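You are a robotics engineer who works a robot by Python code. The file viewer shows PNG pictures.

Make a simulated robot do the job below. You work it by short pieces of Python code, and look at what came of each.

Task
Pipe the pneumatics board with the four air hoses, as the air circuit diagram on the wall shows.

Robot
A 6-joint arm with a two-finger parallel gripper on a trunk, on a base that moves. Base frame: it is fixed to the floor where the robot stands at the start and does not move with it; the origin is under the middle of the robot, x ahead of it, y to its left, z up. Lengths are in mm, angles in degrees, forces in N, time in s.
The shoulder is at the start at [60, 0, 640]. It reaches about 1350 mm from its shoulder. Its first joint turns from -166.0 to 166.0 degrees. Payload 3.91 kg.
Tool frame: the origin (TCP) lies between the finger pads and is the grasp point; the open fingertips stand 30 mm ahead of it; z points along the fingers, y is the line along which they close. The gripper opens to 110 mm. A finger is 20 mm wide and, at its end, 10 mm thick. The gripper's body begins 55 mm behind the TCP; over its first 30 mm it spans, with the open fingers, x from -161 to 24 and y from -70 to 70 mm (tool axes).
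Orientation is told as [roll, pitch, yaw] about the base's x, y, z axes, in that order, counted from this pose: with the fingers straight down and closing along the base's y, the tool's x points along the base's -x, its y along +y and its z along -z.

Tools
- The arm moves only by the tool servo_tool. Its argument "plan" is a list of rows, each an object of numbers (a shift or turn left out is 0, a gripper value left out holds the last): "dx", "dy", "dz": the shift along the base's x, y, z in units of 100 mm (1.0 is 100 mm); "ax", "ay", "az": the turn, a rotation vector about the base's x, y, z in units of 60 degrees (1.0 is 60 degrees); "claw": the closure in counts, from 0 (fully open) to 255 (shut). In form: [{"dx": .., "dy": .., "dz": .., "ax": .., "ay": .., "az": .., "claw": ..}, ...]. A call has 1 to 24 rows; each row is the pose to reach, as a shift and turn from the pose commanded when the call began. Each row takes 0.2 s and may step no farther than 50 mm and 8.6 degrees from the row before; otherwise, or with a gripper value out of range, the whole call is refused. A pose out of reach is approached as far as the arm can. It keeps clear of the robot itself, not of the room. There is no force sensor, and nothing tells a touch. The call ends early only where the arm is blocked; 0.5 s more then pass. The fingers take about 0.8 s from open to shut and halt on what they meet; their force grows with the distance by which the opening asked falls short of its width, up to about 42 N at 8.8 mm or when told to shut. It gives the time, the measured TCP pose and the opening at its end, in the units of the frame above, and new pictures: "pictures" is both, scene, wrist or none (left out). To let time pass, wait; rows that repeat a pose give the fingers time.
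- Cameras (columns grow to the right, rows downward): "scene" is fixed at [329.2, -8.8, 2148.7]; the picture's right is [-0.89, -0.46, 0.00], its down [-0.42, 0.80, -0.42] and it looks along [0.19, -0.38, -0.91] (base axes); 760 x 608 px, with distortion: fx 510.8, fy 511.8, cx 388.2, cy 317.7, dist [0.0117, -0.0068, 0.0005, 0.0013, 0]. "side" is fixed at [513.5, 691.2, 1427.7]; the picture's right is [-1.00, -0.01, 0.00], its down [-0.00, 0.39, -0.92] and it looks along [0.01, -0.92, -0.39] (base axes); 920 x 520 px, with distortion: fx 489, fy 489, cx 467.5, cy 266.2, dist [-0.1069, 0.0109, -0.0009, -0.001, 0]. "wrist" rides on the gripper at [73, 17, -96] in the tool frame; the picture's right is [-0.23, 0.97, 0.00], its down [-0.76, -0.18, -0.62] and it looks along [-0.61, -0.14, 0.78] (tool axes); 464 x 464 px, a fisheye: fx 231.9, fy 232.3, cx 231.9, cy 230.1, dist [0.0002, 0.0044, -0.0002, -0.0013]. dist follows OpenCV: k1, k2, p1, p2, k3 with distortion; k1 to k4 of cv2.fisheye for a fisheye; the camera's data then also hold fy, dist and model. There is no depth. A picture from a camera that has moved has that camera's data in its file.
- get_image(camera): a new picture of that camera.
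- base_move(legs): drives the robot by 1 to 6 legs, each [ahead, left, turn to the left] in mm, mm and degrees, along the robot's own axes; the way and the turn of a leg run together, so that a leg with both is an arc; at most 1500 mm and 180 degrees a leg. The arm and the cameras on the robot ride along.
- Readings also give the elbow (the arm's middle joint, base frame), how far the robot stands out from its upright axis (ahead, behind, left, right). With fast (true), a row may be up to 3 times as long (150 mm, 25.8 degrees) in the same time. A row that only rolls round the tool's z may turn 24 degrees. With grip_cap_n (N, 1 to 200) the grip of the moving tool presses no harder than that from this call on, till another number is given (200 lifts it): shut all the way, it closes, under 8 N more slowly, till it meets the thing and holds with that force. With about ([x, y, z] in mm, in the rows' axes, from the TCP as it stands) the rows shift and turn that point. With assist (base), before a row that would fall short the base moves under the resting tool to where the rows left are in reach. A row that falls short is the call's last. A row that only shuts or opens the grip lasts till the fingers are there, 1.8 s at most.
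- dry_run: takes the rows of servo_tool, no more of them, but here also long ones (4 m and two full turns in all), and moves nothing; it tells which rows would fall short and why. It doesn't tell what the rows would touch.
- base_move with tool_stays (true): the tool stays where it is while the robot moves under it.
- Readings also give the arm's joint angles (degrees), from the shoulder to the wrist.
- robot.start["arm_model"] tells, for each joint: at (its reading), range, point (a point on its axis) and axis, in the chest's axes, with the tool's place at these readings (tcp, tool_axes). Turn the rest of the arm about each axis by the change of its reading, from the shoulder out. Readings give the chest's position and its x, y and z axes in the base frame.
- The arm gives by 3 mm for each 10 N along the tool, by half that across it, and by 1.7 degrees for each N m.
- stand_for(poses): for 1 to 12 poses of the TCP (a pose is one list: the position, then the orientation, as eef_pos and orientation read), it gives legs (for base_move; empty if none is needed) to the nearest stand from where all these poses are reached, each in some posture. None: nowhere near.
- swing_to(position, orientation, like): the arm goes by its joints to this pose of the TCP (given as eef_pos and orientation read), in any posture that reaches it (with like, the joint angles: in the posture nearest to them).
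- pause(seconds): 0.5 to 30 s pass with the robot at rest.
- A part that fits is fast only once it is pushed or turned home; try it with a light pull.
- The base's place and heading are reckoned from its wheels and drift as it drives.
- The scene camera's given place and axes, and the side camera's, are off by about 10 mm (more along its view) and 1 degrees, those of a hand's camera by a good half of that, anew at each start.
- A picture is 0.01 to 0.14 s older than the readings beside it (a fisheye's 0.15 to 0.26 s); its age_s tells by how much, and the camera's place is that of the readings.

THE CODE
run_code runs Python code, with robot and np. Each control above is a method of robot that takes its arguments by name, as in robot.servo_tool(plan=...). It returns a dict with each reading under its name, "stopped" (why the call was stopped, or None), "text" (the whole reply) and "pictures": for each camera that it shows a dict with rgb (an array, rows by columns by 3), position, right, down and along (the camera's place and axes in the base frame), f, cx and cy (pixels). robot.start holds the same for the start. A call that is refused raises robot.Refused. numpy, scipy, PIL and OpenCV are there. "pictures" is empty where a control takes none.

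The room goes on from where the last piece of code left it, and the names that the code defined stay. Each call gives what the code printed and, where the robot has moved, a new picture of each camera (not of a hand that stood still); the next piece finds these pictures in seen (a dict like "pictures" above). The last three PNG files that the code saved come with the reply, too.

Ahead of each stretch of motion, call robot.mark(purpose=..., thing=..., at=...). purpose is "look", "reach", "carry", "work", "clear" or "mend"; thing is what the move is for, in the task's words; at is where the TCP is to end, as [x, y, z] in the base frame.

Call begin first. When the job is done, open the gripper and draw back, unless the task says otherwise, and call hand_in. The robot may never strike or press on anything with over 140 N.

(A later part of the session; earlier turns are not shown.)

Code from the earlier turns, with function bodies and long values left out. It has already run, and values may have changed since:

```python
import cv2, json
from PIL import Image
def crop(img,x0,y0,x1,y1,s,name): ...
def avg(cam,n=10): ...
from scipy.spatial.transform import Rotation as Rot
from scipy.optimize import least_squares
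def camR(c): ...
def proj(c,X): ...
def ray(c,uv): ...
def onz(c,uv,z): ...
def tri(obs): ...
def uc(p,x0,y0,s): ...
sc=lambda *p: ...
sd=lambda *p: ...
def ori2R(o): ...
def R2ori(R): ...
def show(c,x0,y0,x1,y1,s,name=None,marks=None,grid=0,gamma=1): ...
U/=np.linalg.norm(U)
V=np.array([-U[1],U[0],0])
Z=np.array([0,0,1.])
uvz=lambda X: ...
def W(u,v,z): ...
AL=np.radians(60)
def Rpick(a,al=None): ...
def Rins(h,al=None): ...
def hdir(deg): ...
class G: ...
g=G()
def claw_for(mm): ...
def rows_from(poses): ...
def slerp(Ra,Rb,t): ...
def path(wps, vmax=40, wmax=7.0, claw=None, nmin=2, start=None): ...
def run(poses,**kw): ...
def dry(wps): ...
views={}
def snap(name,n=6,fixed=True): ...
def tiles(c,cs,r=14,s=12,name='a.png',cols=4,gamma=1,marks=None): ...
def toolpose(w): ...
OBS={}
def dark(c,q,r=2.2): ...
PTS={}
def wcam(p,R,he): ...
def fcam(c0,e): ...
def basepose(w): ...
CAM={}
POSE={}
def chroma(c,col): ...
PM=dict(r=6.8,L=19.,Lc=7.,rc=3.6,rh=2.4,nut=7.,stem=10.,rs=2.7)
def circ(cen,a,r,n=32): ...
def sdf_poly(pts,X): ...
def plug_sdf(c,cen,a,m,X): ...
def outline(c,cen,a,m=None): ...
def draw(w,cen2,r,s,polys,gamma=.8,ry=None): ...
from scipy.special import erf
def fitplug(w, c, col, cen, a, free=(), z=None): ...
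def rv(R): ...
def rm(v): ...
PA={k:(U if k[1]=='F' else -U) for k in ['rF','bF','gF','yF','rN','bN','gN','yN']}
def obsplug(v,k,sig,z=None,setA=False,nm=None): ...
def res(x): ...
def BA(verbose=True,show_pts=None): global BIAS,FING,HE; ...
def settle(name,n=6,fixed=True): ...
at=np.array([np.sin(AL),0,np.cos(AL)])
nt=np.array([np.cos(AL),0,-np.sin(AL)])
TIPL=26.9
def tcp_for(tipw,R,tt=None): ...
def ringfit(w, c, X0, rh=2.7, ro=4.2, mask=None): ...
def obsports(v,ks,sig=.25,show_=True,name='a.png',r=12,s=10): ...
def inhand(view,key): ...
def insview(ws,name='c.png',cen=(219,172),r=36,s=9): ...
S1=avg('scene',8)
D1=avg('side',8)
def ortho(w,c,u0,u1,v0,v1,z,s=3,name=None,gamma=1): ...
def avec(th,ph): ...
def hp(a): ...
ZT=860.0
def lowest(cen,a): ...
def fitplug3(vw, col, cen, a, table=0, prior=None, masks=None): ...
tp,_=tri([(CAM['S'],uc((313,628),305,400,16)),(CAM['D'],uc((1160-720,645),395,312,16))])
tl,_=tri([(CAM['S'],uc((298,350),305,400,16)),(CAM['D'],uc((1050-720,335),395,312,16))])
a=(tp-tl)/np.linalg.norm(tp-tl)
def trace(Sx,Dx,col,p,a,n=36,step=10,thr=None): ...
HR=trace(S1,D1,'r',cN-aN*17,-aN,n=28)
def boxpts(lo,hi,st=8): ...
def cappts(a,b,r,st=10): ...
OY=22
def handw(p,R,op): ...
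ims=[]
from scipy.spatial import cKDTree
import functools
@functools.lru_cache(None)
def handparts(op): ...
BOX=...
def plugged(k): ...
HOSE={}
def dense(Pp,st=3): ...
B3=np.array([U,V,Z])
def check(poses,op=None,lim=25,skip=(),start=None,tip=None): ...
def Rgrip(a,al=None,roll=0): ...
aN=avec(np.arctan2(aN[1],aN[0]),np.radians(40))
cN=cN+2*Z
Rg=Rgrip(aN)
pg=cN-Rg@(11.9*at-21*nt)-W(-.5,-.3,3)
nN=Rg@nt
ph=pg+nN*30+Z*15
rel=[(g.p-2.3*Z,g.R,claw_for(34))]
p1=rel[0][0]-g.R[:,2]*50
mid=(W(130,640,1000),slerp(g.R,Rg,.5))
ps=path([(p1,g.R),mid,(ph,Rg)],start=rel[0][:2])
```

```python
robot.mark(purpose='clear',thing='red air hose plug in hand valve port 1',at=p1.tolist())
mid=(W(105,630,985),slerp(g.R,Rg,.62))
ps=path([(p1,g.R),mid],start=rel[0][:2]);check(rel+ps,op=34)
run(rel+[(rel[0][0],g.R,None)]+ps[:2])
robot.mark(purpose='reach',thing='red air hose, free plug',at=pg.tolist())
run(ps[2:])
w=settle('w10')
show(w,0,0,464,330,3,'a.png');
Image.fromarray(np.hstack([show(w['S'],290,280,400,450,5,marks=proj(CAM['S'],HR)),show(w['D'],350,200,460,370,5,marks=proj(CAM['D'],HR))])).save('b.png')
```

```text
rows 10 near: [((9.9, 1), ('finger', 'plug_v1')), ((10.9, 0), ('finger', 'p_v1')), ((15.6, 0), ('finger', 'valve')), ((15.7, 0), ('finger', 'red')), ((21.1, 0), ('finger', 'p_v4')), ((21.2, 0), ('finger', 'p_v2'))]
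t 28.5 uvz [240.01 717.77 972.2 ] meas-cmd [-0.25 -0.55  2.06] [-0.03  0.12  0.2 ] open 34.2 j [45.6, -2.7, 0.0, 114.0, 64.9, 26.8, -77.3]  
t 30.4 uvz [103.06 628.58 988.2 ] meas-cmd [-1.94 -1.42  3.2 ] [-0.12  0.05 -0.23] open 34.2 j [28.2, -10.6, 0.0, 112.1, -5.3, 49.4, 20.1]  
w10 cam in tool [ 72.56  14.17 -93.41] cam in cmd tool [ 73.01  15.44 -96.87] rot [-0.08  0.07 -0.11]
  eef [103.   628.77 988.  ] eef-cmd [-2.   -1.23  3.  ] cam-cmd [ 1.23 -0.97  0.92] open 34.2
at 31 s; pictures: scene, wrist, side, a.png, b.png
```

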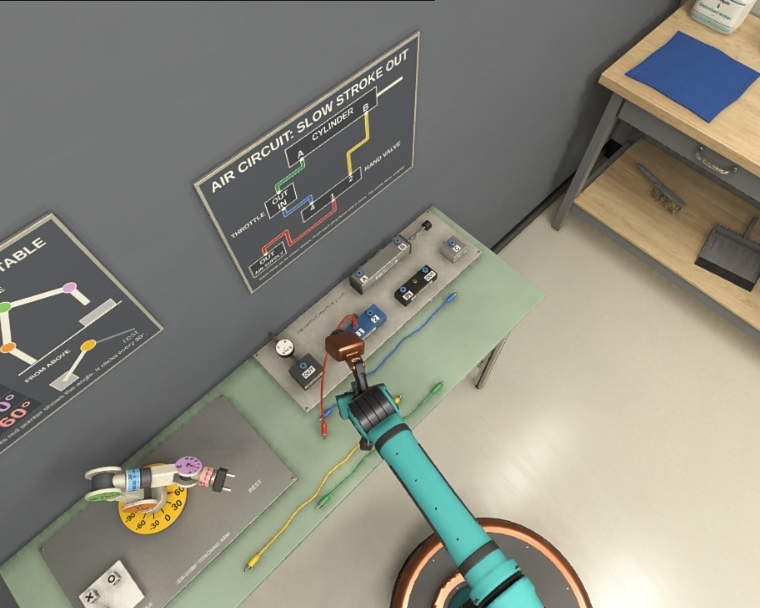

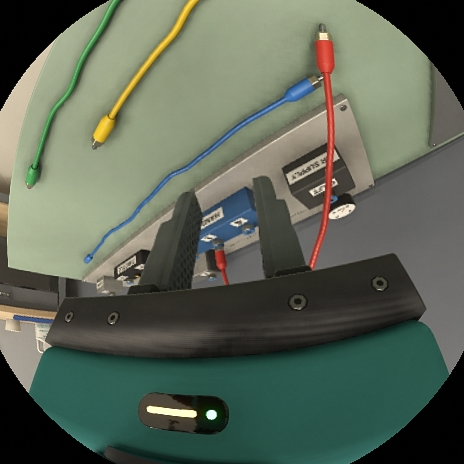

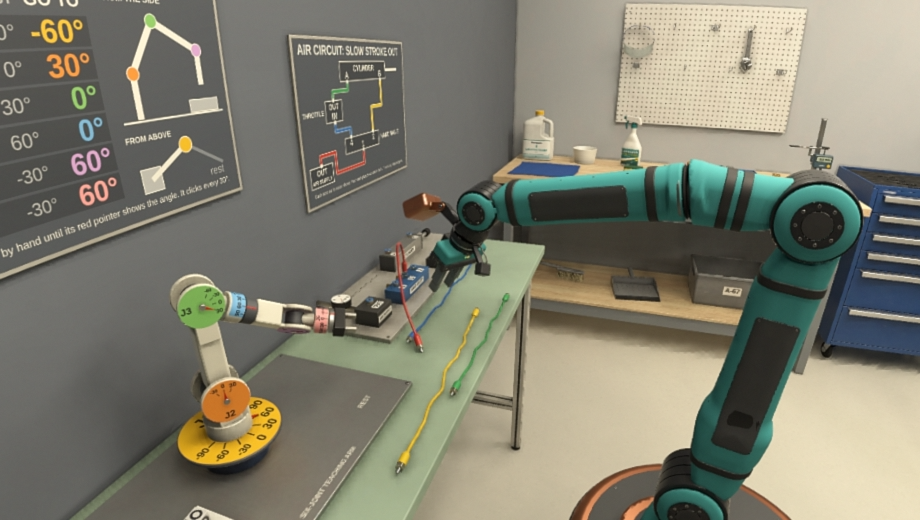

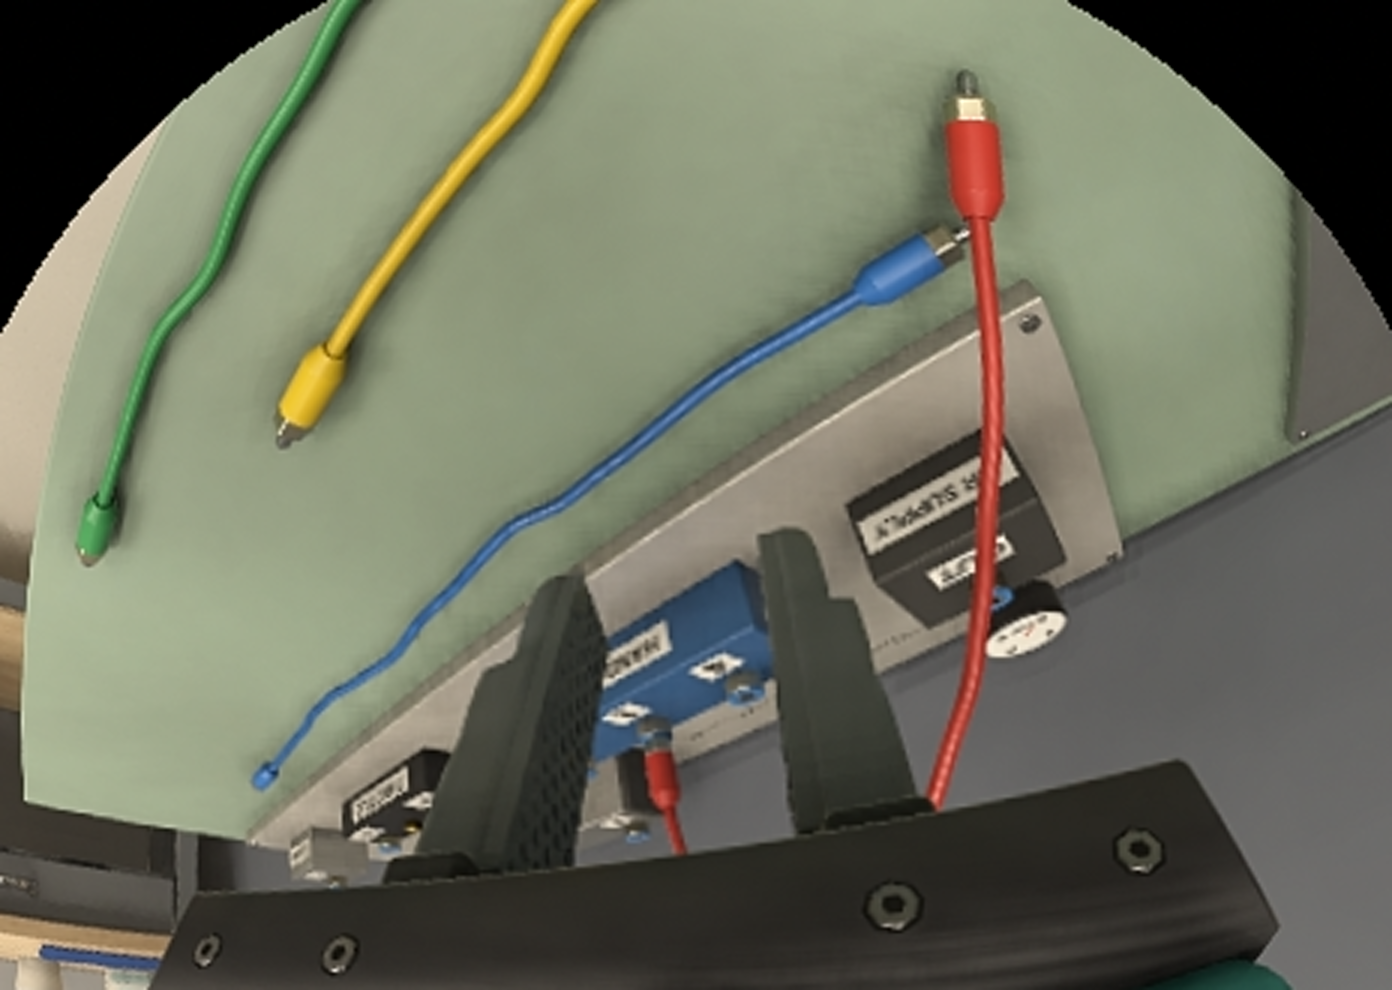

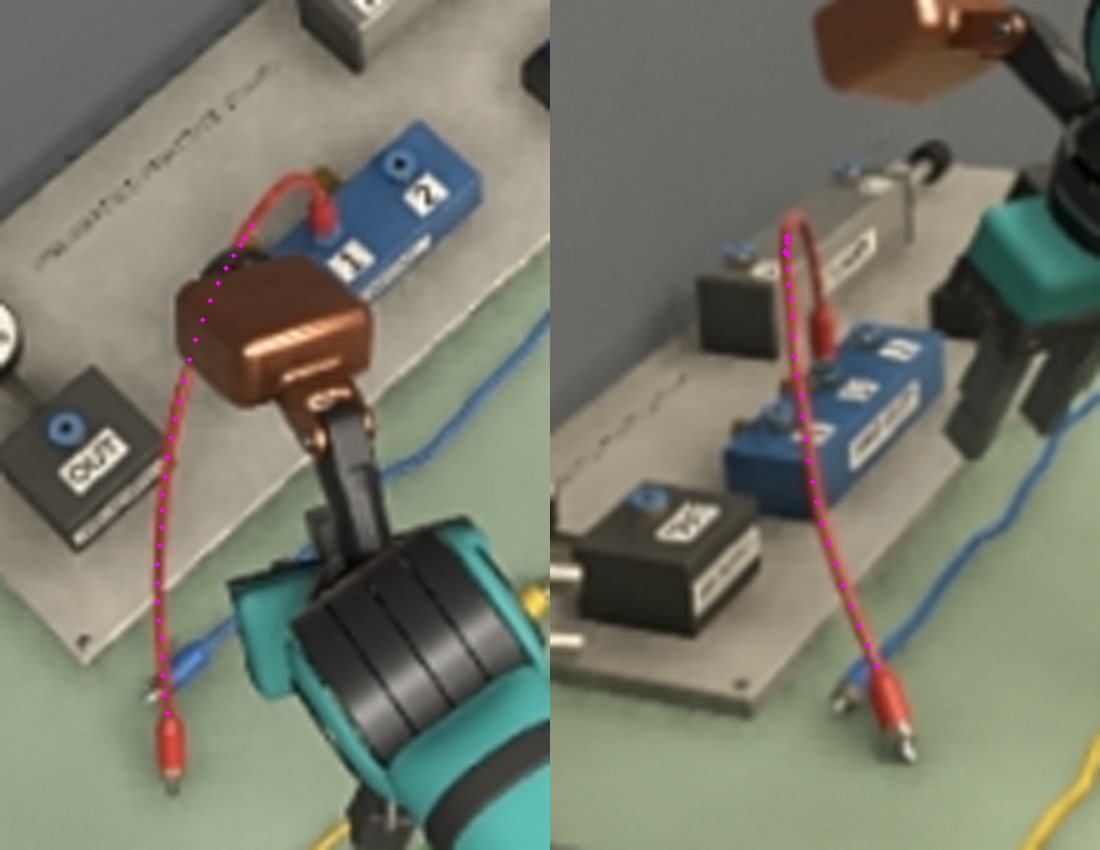

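```python
def settle(name,n=6,fixed=True):
    g.last=robot.pause(seconds=0.5); w=snap(name,n,fixed)
    pt,Rt=toolpose(w); w['pt']=(w['p']*.85+pt*.15); w['Rt']=slerp(w['R'],Rt,.5)
    CAM[name]=wcam(w['pt'],w['Rt'],HE); POSE[name]=(w['pt'],w['Rt'])
    print('  eef',uvz(w['p']),'eef-cmd',uvz(w['p']-g.p),'cam-cmd',uvz(pt-g.p),'open',w['open'])
    return w
SIGP,SIGE=1.4,0.5
w10=views['w10'];CAM['w10']=wcam(w10['p'],w10['R'],HE)
obsports('w10',['v4'],sig=.35,show_=False)
for k in ['yF','bN','gF']: obsplug('w10',k,.4,setA=(k!='gF'))
bk=tiles(w10,[(343,107.5),(247.6,229.5)],r=10,s=16,cols=2,name='a.png',marks=[proj(CAM['w10'],PTS['scr1']),OBS['w10','v4'][0]])
OBS['w10','scr1']=(uc((1030,322),0,0,3),.5)
BA(show_pts=['sup','v4','v1','v2','tin','tout','A','B','rF','bF','bN','yF','gF'])
cN,aN=fitplug3([(S1,CAM['S'],1),(D1,CAM['D'],1),(w10,CAM['w10'],1)],'r',cN,aN)
cN2,aN2=fitplug3([(S1,CAM['S'],1),(D1,CAM['D'],1),(w10,CAM['w10'],1)],'r',cN,aN,table=1)
Image.fromarray(np.hstack([draw(w,proj(CAM[k],cN)[0],r,s,outline(CAM[k],cN,aN)) for w,k,r,s in((S1,'S',15,16),(D1,'D',15,16),(w10,'w10',30,8))])).save('b.png')
HR=trace(w10['S'],w10['D'],'r',cN-aN*17,-aN,n=12)
```

```text
w10 v4 d [1.69 3.54] px [0.49 1.03]
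w10 yF [180.52 581.25 866.71] head 2.5 e 0.143 
w10 bN [ 34.3  684.16 866.72] head 179.3 e 0.12 
w10 gF [281.09 530.92 866.96] head -1.1 e 0.109 
cost 43.0 n 234 HE [-3.6   4.55  2.63 -0.04  0.57  0.27] +- [0.35 0.27 0.53 0.09 0.09 0.07] fing [-0.35  0.03  1.12] bias [-0.71 -0.39  2.42] [-0.08 -0.09 -0.09]
S [ 0.29  0.32 -4.65 -0.72  0.58 -0.  ] D [ 0.07  4.94 -6.42 -0.21 -0.25 -0.33]
w0 true-cmd [-0.03  0.39  0.43] [-0.05 -0.04 -0.07] eef-cmd [0. 0. 0.] cam-cmd [2.2  1.39 0.32]
w1 true-cmd [-0.11  0.24  2.04] [-0.15  0.04  0.03] eef-cmd [-1.37 -1.21  1.9 ] cam-cmd [-1.29 -1.27  1.9 ]
w2 true-cmd [ 0.36 -2.52 10.  ] [-0.52  0.37 -0.06] eef-cmd [-0.49 -0.54  3.8 ] cam-cmd [-1.22 -1.97  3.16]
w2b true-cmd [-0.48 -0.64  3.45] [-0.11 -0.22 -0.14] eef-cmd [-0.39 -0.51  3.5 ] cam-cmd [ 0.13 -0.81  2.23]
w3 true-cmd [-0.8  -0.24  4.08] [-0.01 -0.22 -0.12] eef-cmd [-1.26 -0.28  4.39] cam-cmd [-1.06 -0.02  3.53]
w4 true-cmd [-1.09 -0.34  2.4 ] [-0.09 -0.12 -0.  ] eef-cmd [-0.77  0.16  1.7 ] cam-cmd [-0.35 -0.54  2.13]
w5 true-cmd [-0.38 -0.03  3.26] [-0.07 -0.07 -0.19] eef-cmd [-0.75 -0.38  3.74] cam-cmd [ 0.39 -0.03  3.15]
w10 true-cmd [-1.76 -1.43  2.19] [-0.07 -0.04 -0.03] eef-cmd [-2.   -1.23  3.  ] cam-cmd [ 1.23 -0.97  0.92]
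A [355.63 896.21 928.54] +- [0.85 0.66 0.68]
B [505.89 895.97 928.46] +- [0.8  1.01 0.71]
bF [503.48 681.9  866.82] +- [0.41 0.76 0.87]
bN [ 34.72 682.89 867.34] +- [0.93 0.63 0.99]
gF [278.75 530.18 867.59] +- [0.64 0.75 0.83]
rF [381.3  633.27 867.25] +- [0.39 0.42 0.82]
sup [ 69.38 802.03 921.79] +- [0.88 0.67 0.64]
tin [411.38 780.94 909.99] +- [0.5  0.53 0.62]
tout [499.73 780.9  909.82] +- [0.52 0.78 0.66]
v1 [240.14 791.5  916.8 ] +- [0.53 0.38 0.53]
v2 [295.3  791.5  916.81] +- [0.56 0.45 0.54]
v4 [184.97 791.51 916.82] +- [0.62 0.42 0.54]
yF [179.54 580.65 867.28] +- [0.58 0.86 1.  ]
finger res [ 0.21 -0.12  0.09  0.26 -0.01  0.01 -0.32 -1.14 -0.06  0.06 -0.02  1.14  0.13  0.2   0.03 -0.24  0.02  0.05]
plug [  2.18 655.2  877.84] heading,pitch (-133.4, 39.8) lowest 859.6 rms 0.085
plug [  2.19 655.13 877.92] heading,pitch (-133.0, 39.3) lowest 859.9 rms 0.085
at 31 s; pictures: a.png, b.png
```

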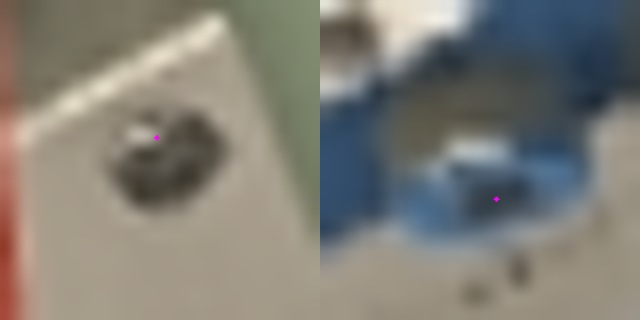

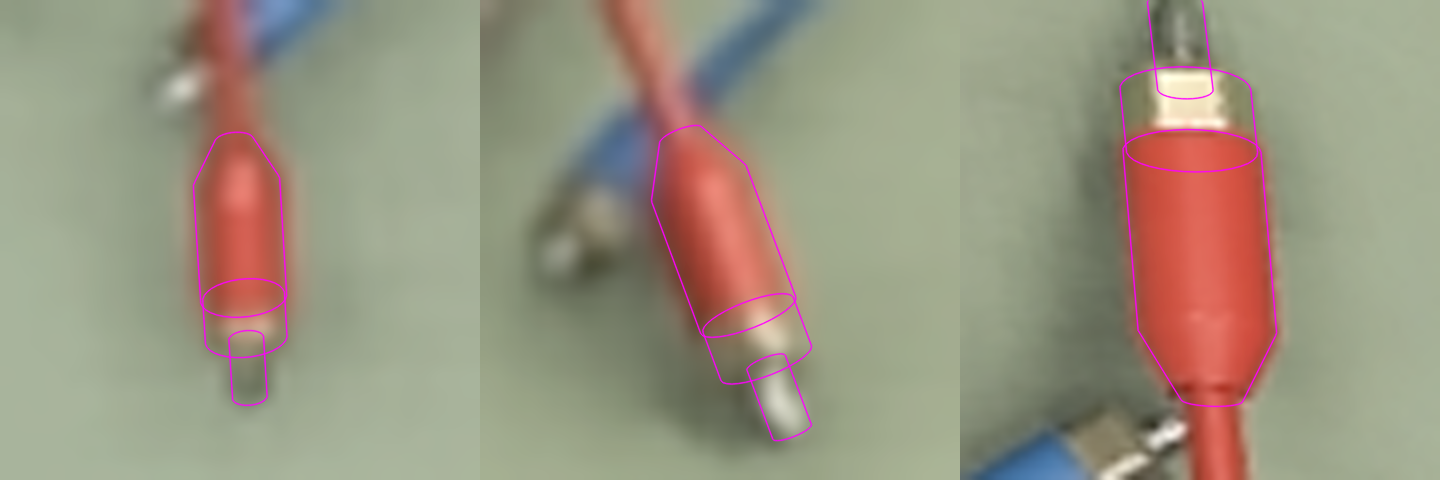

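```python
from scipy.interpolate import BSpline
from scipy.ndimage import map_coordinates, distance_transform_edt
def ridge(w,col):
    ch=cv2.GaussianBlur(chroma(w,col),(0,0),.6);thr={'r':.10,'b':.085,'y':.13,'g':.085}[col]
    m=ch>thr;d=distance_transform_edt(~m)-distance_transform_edt(m)*.7
    return cv2.GaussianBlur(d.astype(np.float32),(0,0),.6)
def fithose(vw,col,init,p0,d0,p1,d1,nc=9,L=None):
    # p0,d0 / p1,d1: hose ends and the directions in which it leaves the plugs
    I=dense(init,2);idx=np.linspace(0,len(I)-1,nc+4).astype(int);C0=I[idx][2:-2];k=3;n=nc+4
    kn=np.r_[[0]*k,np.linspace(0,1,n-k+1),[1]*k];tt=np.linspace(0,1,90);Bm=BSpline.design_matrix(tt,kn,k).toarray();seg=len(I)*2/(n-k)/3
    Ds=[(ridge(w,col),c) for w,c in vw]
    def curve(x): return Bm@np.vstack([p0,p0+d0*seg,x.reshape(-1,3),p1+d1*seg,p1])
    def res(x):
        X=curve(x);r=[]
        for D,c in Ds:
            q=proj(c,X);ins=(q[:,0]>2)&(q[:,1]>2)&(q[:,0]<D.shape[1]-3)&(q[:,1]<D.shape[0]-3)
            r.append(np.where(ins,map_coordinates(D,[q[:,1],q[:,0]],order=1,mode='nearest')+2.2,0).clip(0))
        sl=np.linalg.norm(np.diff(X,axis=0),axis=1);r+=[np.diff(X,2,axis=0).ravel()*2.0,(sl-sl.mean())*1.]
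        if L: r.append([(sl.sum()-L)*.3])
        return np.concatenate(r)
    s=least_squares(res,C0.ravel(),loss='cauchy',f_scale=2.5,diff_step=1e-4);X=curve(s.x)
    print(col,'length',np.linalg.norm(np.diff(X,axis=0),axis=1).sum().round(),'top',uvz(X[np.argmax(X[:,2])]))
    return X
def tail(k): return PTS[k]+Z*34
HOSE['red']=fithose([(S1,CAM['S']),(w10['S'],CAM['S']),(w10['D'],CAM['D']),(w10,CAM['w10'])],'r',HOSE['red'],cN-aN*17,-aN,tail('v1'),Z)
X=HOSE['red'][::3]
Image.fromarray(np.hstack([show(w10['S'],290,280,400,450,4,marks=proj(CAM['S'],X)),show(w10['D'],350,200,460,370,4,marks=proj(CAM['D'],X)),show(w10,180,0,400,340,2,marks=proj(CAM['w10'],X))])).save('a.png')
cN=(cN+cN2)/2;aN=(aN+aN2);aN/=np.linalg.norm(aN)
def grip_pose(c,a,al=60,roll=0,along=11.9,up=-21,off=None):
    al=np.radians(al);R=Rgrip(a,al,roll);a_=np.array([np.sin(al),0,np.cos(al)]);n_=np.array([np.cos(al),0,-np.sin(al)])
    return c-R@(along*a_+up*n_)-(W(-.9,-.5,3.2) if off is None else off),R
for al,roll in [(60,0),(60,-15),(60,15),(64,0)]:
    pg,Rg=grip_pose(cN,aN,al,roll,up=-22);print(al,roll);check([(pg,Rg)],op=34,start=(pg+Rg@nt*20,Rg))
```

```text
r length 345.0 top [ 177.06  778.71 1002.1 ]
60 0
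rows 1 near: [((-1.6, 0), ('orange', 'red')), ((10.5, 0), ('finger', 'table')), ((14.9, 0), ('finger', 'blue')), ((15.1, 0), ('finger', 'red'))]
60 -15
rows 1 near: [((-0.6, 0), ('orange', 'red')), ((5.1, 0), ('finger', 'table')), ((14.9, 0), ('finger', 'red')), ((19.5, 0), ('finger', 'blue'))]
60 15
rows 1 near: [((-0.1, 0), ('orange', 'red')), ((5.1, 0), ('finger', 'table')), ((10.7, 0), ('finger', 'blue')), ((15.1, 0), ('finger', 'red'))]
64 0
rows 1 near: [((7.4, 0), ('orange', 'red')), ((10.2, 0), ('finger', 'table')), ((13.8, 0), ('finger', 'blue')), ((14.8, 0), ('finger', 'red'))]
at 31 s; pictures: a.png
```

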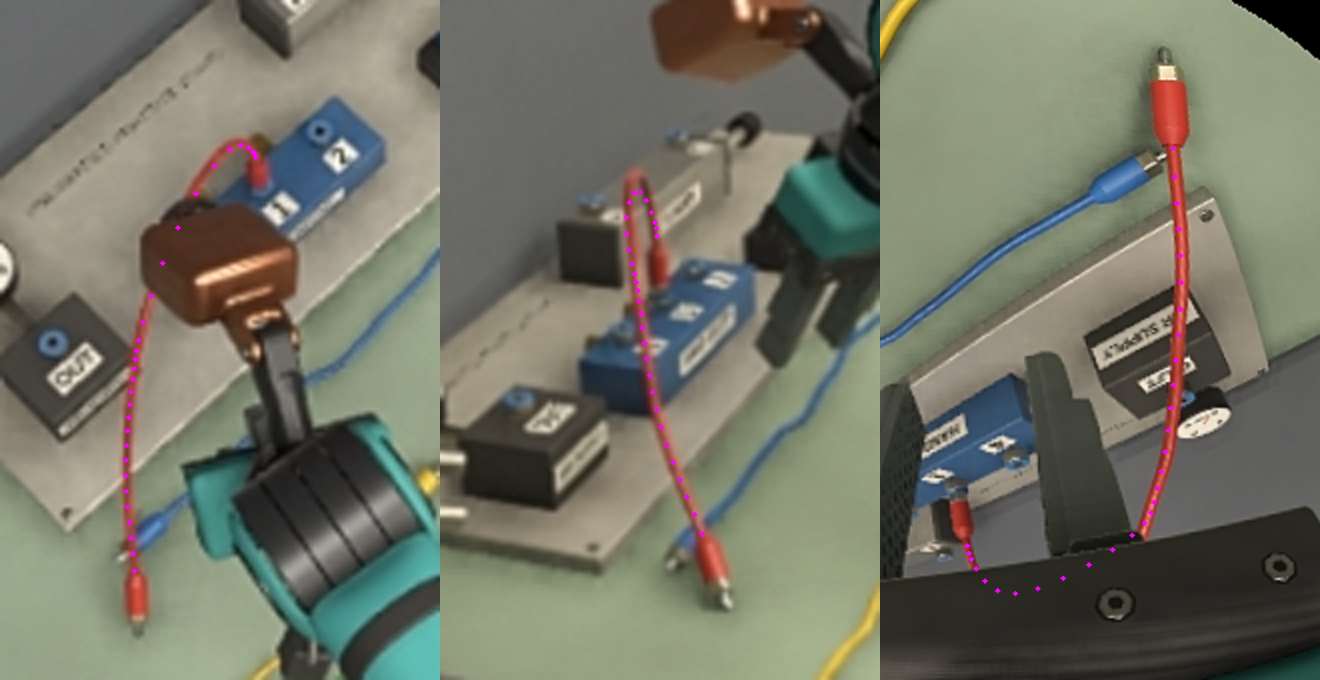

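```python
pg,Rg=grip_pose(cN,aN,64,0,up=-22,off=W(-1.5,-.8,3.4))
nN=Z-aN*aN[2];nN/=np.linalg.norm(nN)
ps=path([(pg+nN*35+Z*14+W(6,-2,0),Rg),(pg,Rg)],vmax=30);check(ps,op=34)
run(ps)
w=settle('w11')
show(w,0,0,464,330,3,'a.png');
c_,a_=fitplug3([(S1,CAM['S'],1),(D1,CAM['D'],1),(w10,CAM['w10'],1),(w,CAM['w11'],1)],'r',cN,aN)
pT,RT=POSE['w11'];print(RT.T@(c_-pT),RT.T@a_)
Image.fromarray(draw(w,(224,190),40,12,outline(CAM['w11'],c_,a_))).save('b.png')
```

```text
rows 7 near: [((6.9, 6), ('orange', 'red')), ((10.0, 6), ('finger', 'table')), ((13.1, 6), ('finger', 'blue')), ((14.5, 6), ('finger', 'red'))]
t 32.7 uvz [ -1.56 650.92 900.5 ] meas-cmd [-1.93 -1.52  1.48] [-0.05  0.42  0.05] open 34.2 j [15.8, -2.1, 0.0, 110.9, -10.9, 62.1, 49.0]  
w11 cam in tool [ 71.85  15.74 -94.7 ] cam in cmd tool [ 73.69  16.5  -96.76] rot [ 0.07 -0.04  0.03]
  eef [ -1.46 650.95 900.6 ] eef-cmd [-1.84 -1.49  1.58] cam-cmd [-0.18 -1.07  0.54] open 34.2
plug [  2.46 652.83 880.09] heading,pitch (-133.3, 38.2) lowest 862.4 rms 0.136
[ 1.01 -1.32 20.69] [0.91 0.01 0.42]
at 33 s; pictures: scene, wrist, side, a.png, b.png
```

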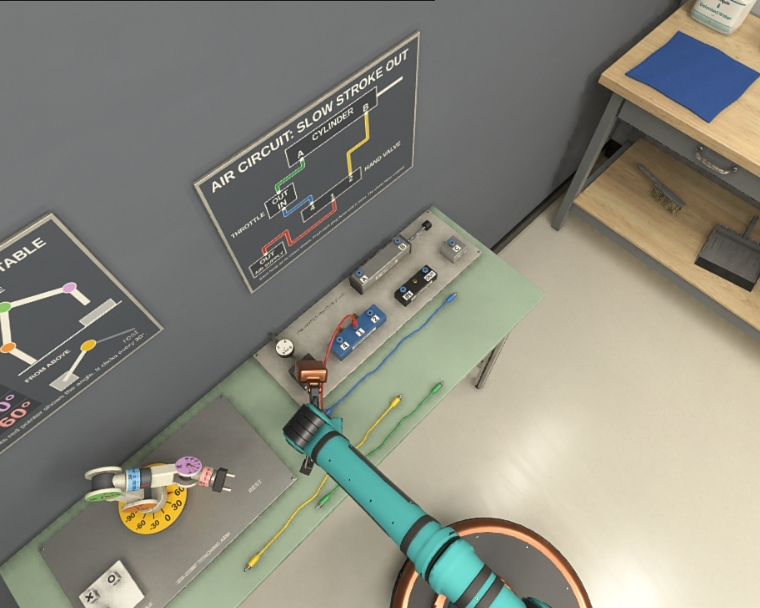

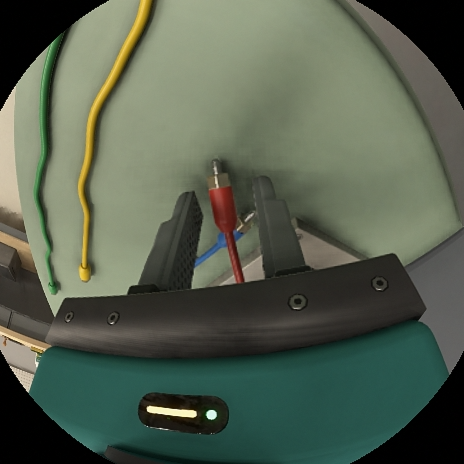

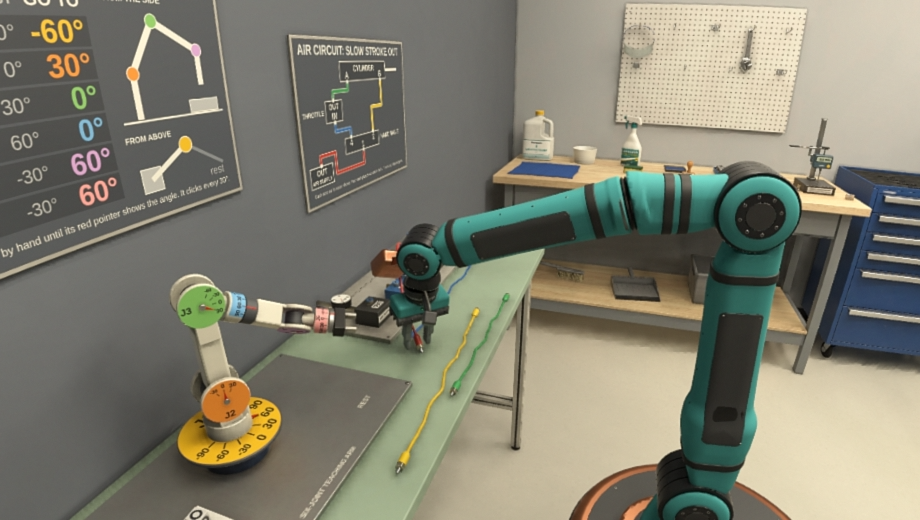

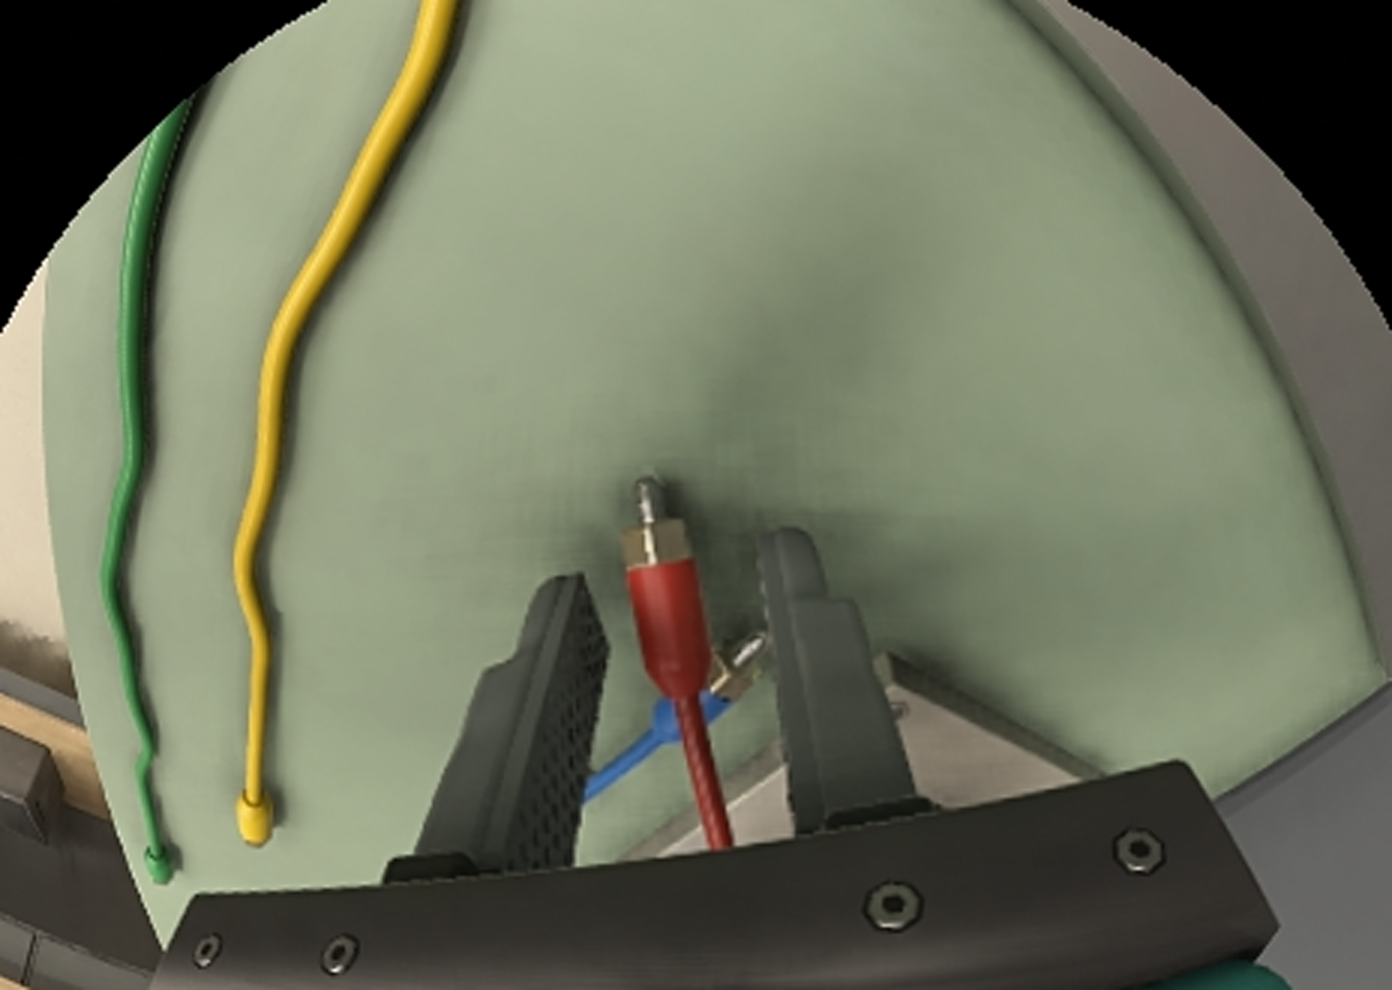

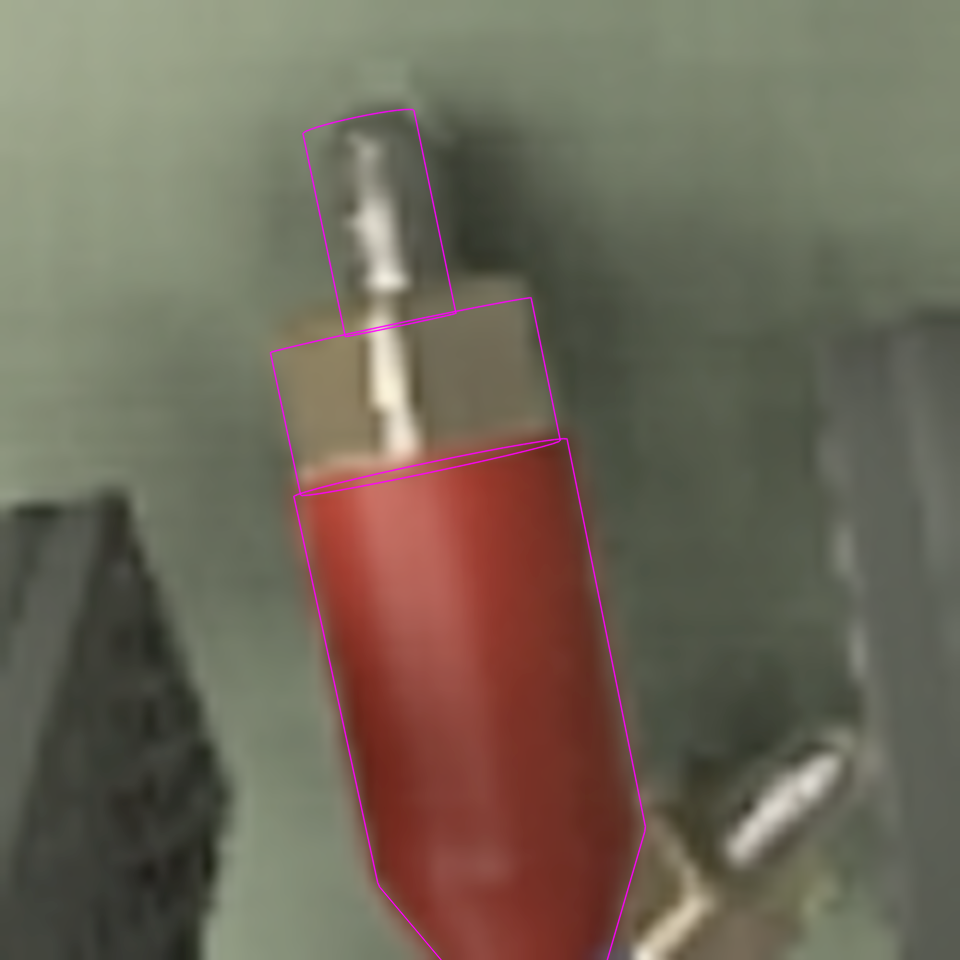

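```python
w11=views['w11']
def fitshape(vw,col,cen,a,fixpose=False):
    global PM
    out=[]
    for r_,L_ in [(6.7,19.3),(6.85,19.7),(7.0,20.)]:
        old=dict(PM);PM.update(r=r_,L=L_);print(r_,L_,end=' ');c_,a_=fitplug3(vw,col,cen,a);pT,RT=POSE['w11'];print('     ',RT.T@(c_-pT));PM.update(old)
fitshape([(S1,CAM['S'],1),(D1,CAM['D'],1),(w10,CAM['w10'],1),(w11,CAM['w11'],1)],'r',cN,aN)
fitshape([(w11,CAM['w11'],1)],'r',c_,a_)
for v in ['w2b','w1']:
    print(v,fitplug(views[v],CAM[v],'r',PTS['rF'],PA['rF'],free=('r','L','Lc','rc'))[2])
im=[show(views['w3'],195,150,255,245,9,gamma=.75),show(w11,195,150,255,245,9,gamma=.75)]
Image.fromarray(np.hstack(im)).save('a.png')
bk=tiles(w11,[proj(CAM['w11'],PTS[k])[0] for k in ['bN','yF','gF','scr1']],r=20,s=8,name='b.png',marks=[proj(CAM['w11'],[PTS[k],PTS[k]+PA.get(k,0*U)*TIPL]) for k in ['bN','yF','gF','scr1']])
Image.fromarray(np.hstack([draw(w,proj(CAM['D'],cN)[0],20,16,outline(CAM['D'],cN,aN)) for w in(D1,w11['D'])])).save('c.png')
```

```text
6.7 19.3 plug [  2.46 652.83 880.09] heading,pitch (-133.3, 38.2) lowest 862.4 rms 0.136
      [ 1.01 -1.32 20.69]
6.85 19.7 plug [  2.53 652.94 880.04] heading,pitch (-133.3, 38.5) lowest 862.3 rms 0.137
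      [ 0.89 -1.3  20.78]
7.0 20.0 plug [  2.6  653.04 879.96] heading,pitch (-133.4, 38.9) lowest 862.1 rms 0.145
      [ 0.8  -1.28 20.88]
6.7 19.3 plug [  3.19 653.19 879.39] heading,pitch (-134.8, 32.9) lowest 863.5 rms 0.103
      [ 0.43 -1.61 21.56]
6.85 19.7 plug [  4.68 654.15 877.66] heading,pitch (-134.7, 33.3) lowest 861.7 rms 0.102
      [-0.84 -2.03 23.64]
7.0 20.0 plug [  6.   655.01 876.11] heading,pitch (-134.7, 33.6) lowest 860.0 rms 0.104
      [-1.96 -2.4  25.51]
w2b {'r': np.float64(6.706484980186312), 'L': np.float64(20.04052117023825), 'Lc': np.float64(7.418669139846628), 'rc': np.float64(2.7858594011774365), 'rh': 2.6, 'nut': 7.0, 'stem': 10.0, 'rs': 2.7}
w1 {'r': np.float64(6.913756754112867), 'L': np.float64(19.87760588515931), 'Lc': np.float64(15.023258811621327), 'rc': np.float64(1.5138966082769626e-05), 'rh': 2.6, 'nut': 7.0, 'stem': 10.0, 'rs': 2.7}
at 33 s; pictures: a.png, b.png, c.png
```

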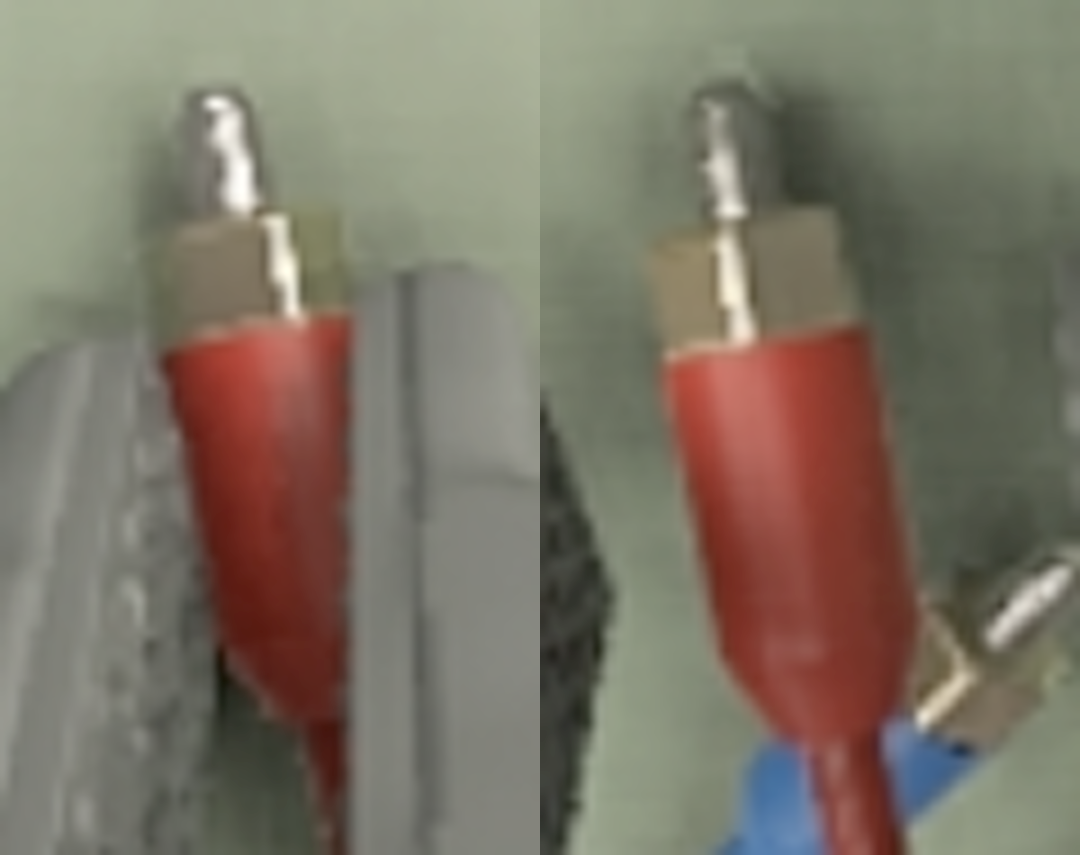

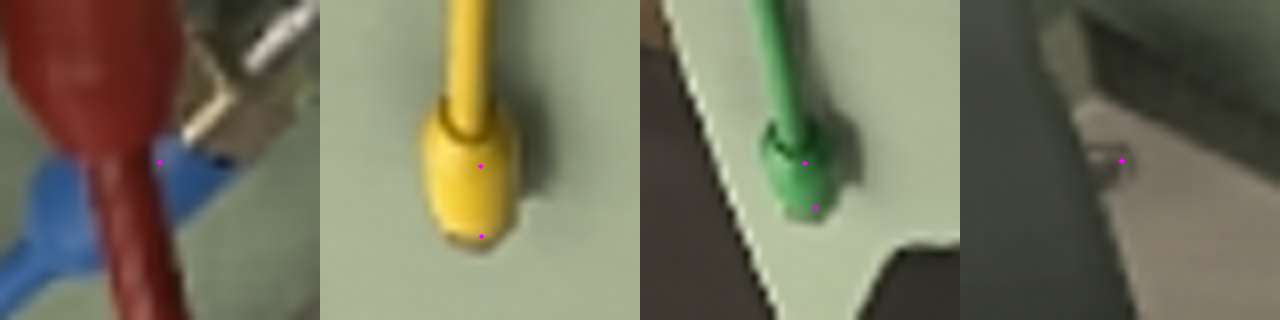

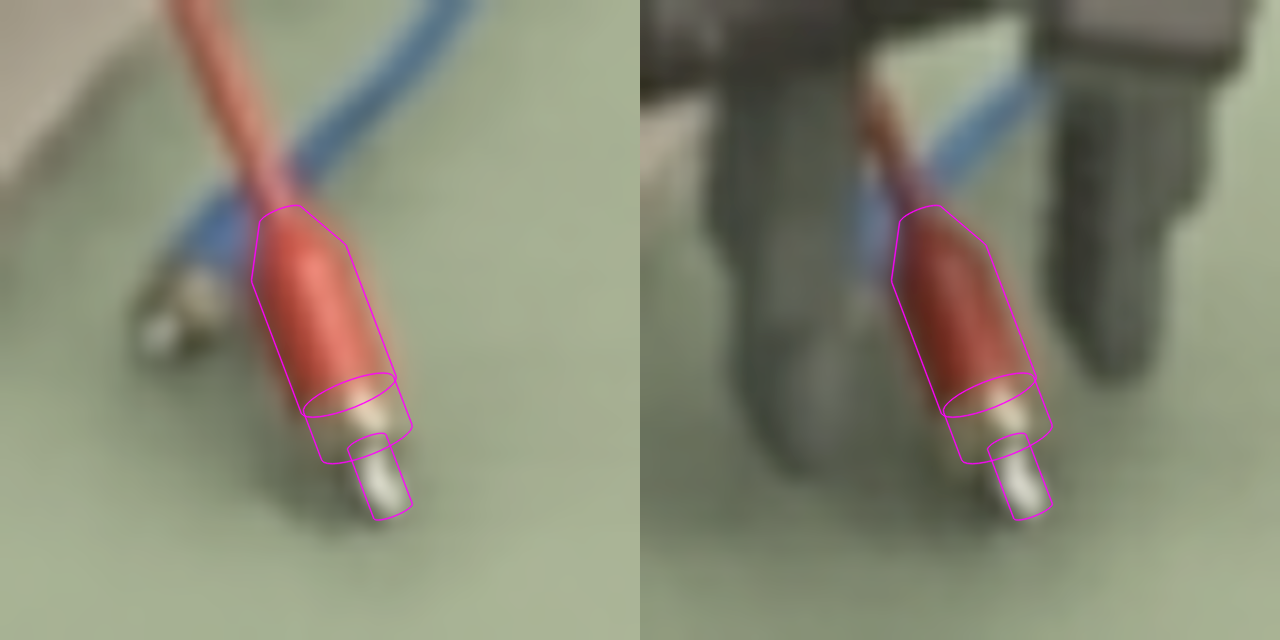

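```python
PM.update(r=6.8,L=19.8,Lc=7.3,rc=3.0,nut=7.6,stem=9.6);TIPL=27.1
obsplug('w11','yF',.4);obsplug('w11','gF',.4)
OBS['w11','scr1']=(bk(1105,165),.6)
PTS['rN2']=cN.copy()
for v,w in (('S',S1),('D',D1),('w10',w10),('w11',w11)):
    c_,a_=fitplug3([(w,CAM[v],1)],'r',cN,aN,prior=lambda c,a,v=v:np.r_[(c-cN)@(cN-CAM[v]['position'])/np.linalg.norm(cN-CAM[v]['position'])*.3,(a-aN)*30]);OBS[v,'rN2']=(proj(CAM[v],c_)[0],.3)
run([(g.p,g.R,255)])
w=settle('w12');w['contact']=True
BA(show_pts=['sup','v1','rN2','yF','gF','bN'])
pT,RT=POSE['w11'];ct2=RT.T@(PTS['rN2']-pT);aT2=RT.T@aN;print(ct2,aT2,np.degrees(np.arctan2(aT2[0],aT2[2])))
CT=wcam(np.zeros(3),np.eye(3),HE);ct2[1]=0;aT2[1]=0;aT2/=np.linalg.norm(aT2);ct1,aT1=inhand('w3','rF')
Image.fromarray(np.hstack([draw(views['w3'],(224,198),30,10,outline(CT,ct1,aT1),ry=48),draw(w,(224,198),30,10,outline(CT,ct2,aT2),ry=48)])).save('a.png')
```

```text
w11 yF [181.01 579.33 867.28] head 3.1 e 0.102 
w11 gF [279.41 529.13 867.59] head -2.1 e 0.105 
plug [  2.31 654.69 877.77] heading,pitch (-133.2, 39.6) lowest 859.5 rms 0.054
plug [  2.28 656.24 878.75] heading,pitch (-133.5, 39.7) lowest 860.5 rms 0.079
plug [  2.46 654.58 878.82] heading,pitch (-133.1, 39.6) lowest 860.6 rms 0.063
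plug [  4.15 653.72 877.75] heading,pitch (-133.5, 39.2) lowest 859.6 rms 0.104
t 33.8 uvz [ -1.09 650.75 900.8 ] meas-cmd [-1.46 -1.68  1.78] [-0.14  0.37  0.05] open 12.8 j [15.8, -2.1, 0.0, 110.8, -10.9, 62.2, 49.0]  
w12 cam in tool [ 71.82  16.18 -93.77] cam in cmd tool [ 73.51  16.52 -96.  ] rot [-0.01  0.03  0.1 ]
  eef [ -1.09 650.75 900.8 ] eef-cmd [-1.46 -1.68  1.78] cam-cmd [ 0.15 -0.74 -0.02] open 12.8
cost 52.7 n 257 HE [-3.55  4.52  2.42 -0.05  0.54  0.31] +- [0.34 0.25 0.49 0.09 0.08 0.07] fing [-0.34 -0.11  1.14] bias [-0.89 -0.55  2.22] [-0.03 -0.07 -0.11]
S [-0.92 -0.14 -6.51 -0.75  0.62  0.07] D [-3.79  3.66 -5.99 -0.19 -0.11 -0.25]
w0 true-cmd [-0.02  0.43  0.45] [-0.03 -0.04 -0.07] eef-cmd [0. 0. 0.] cam-cmd [2.2  1.39 0.32]
w1 true-cmd [-0.15  0.23  1.87] [-0.14  0.06  0.02] eef-cmd [-1.37 -1.21  1.9 ] cam-cmd [-1.29 -1.27  1.9 ]
w2 true-cmd [ 0.35 -2.63  9.95] [-0.51  0.38 -0.06] eef-cmd [-0.49 -0.54  3.8 ] cam-cmd [-1.22 -1.97  3.16]
w2b true-cmd [-0.49 -0.73  3.42] [-0.11 -0.22 -0.15] eef-cmd [-0.39 -0.51  3.5 ] cam-cmd [ 0.13 -0.81  2.23]
w3 true-cmd [-0.82 -0.3   4.09] [-0.01 -0.22 -0.12] eef-cmd [-1.26 -0.28  4.39] cam-cmd [-1.06 -0.02  3.53]
w4 true-cmd [-1.25 -0.44  2.29] [-0.1  -0.12 -0.01] eef-cmd [-0.77  0.16  1.7 ] cam-cmd [-0.35 -0.54  2.13]
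w5 true-cmd [-0.41 -0.14  3.35] [-0.07 -0.06 -0.2 ] eef-cmd [-0.75 -0.38  3.74] cam-cmd [ 0.39 -0.03  3.15]
w10 true-cmd [-1.46 -1.68  2.09] [-0.05 -0.04 -0.04] eef-cmd [-2.   -1.23  3.  ] cam-cmd [ 1.23 -0.97  0.92]
w11 true-cmd [-1.79 -0.87  1.55] [ 0.25  0.09 -0.21] eef-cmd [-1.84 -1.49  1.58] cam-cmd [-0.18 -1.07  0.54]
bN [ 35.05 681.98 867.84] +- [0.81 0.59 0.92]
gF [278.9  529.89 867.98] +- [0.59 0.73 0.7 ]
rN2 [  2.86 653.69 879.27] +- [0.49 0.5  0.71]
sup [ 69.74 801.19 921.94] +- [0.77 0.62 0.62]
v1 [240.09 790.89 917.04] +- [0.47 0.37 0.5 ]
yF [179.65 580.15 867.85] +- [0.49 0.76 0.77]
finger res [ 0.19 -0.2   0.06  0.21 -0.03  0.08 -0.37 -1.07 -0.08  0.   -0.06  1.11  0.12  0.24  0.   -0.28  0.03  0.06]
[ 0.62 -1.57 21.76] [0.9  0.01 0.44] 63.91352459431268
centre in tool [-1.57  0.8  26.4 ] along 11.841366464217703 up -23.647172596583896 axis angle 60.218869000243316
at 34 s; pictures: scene, wrist, side, a.png
```

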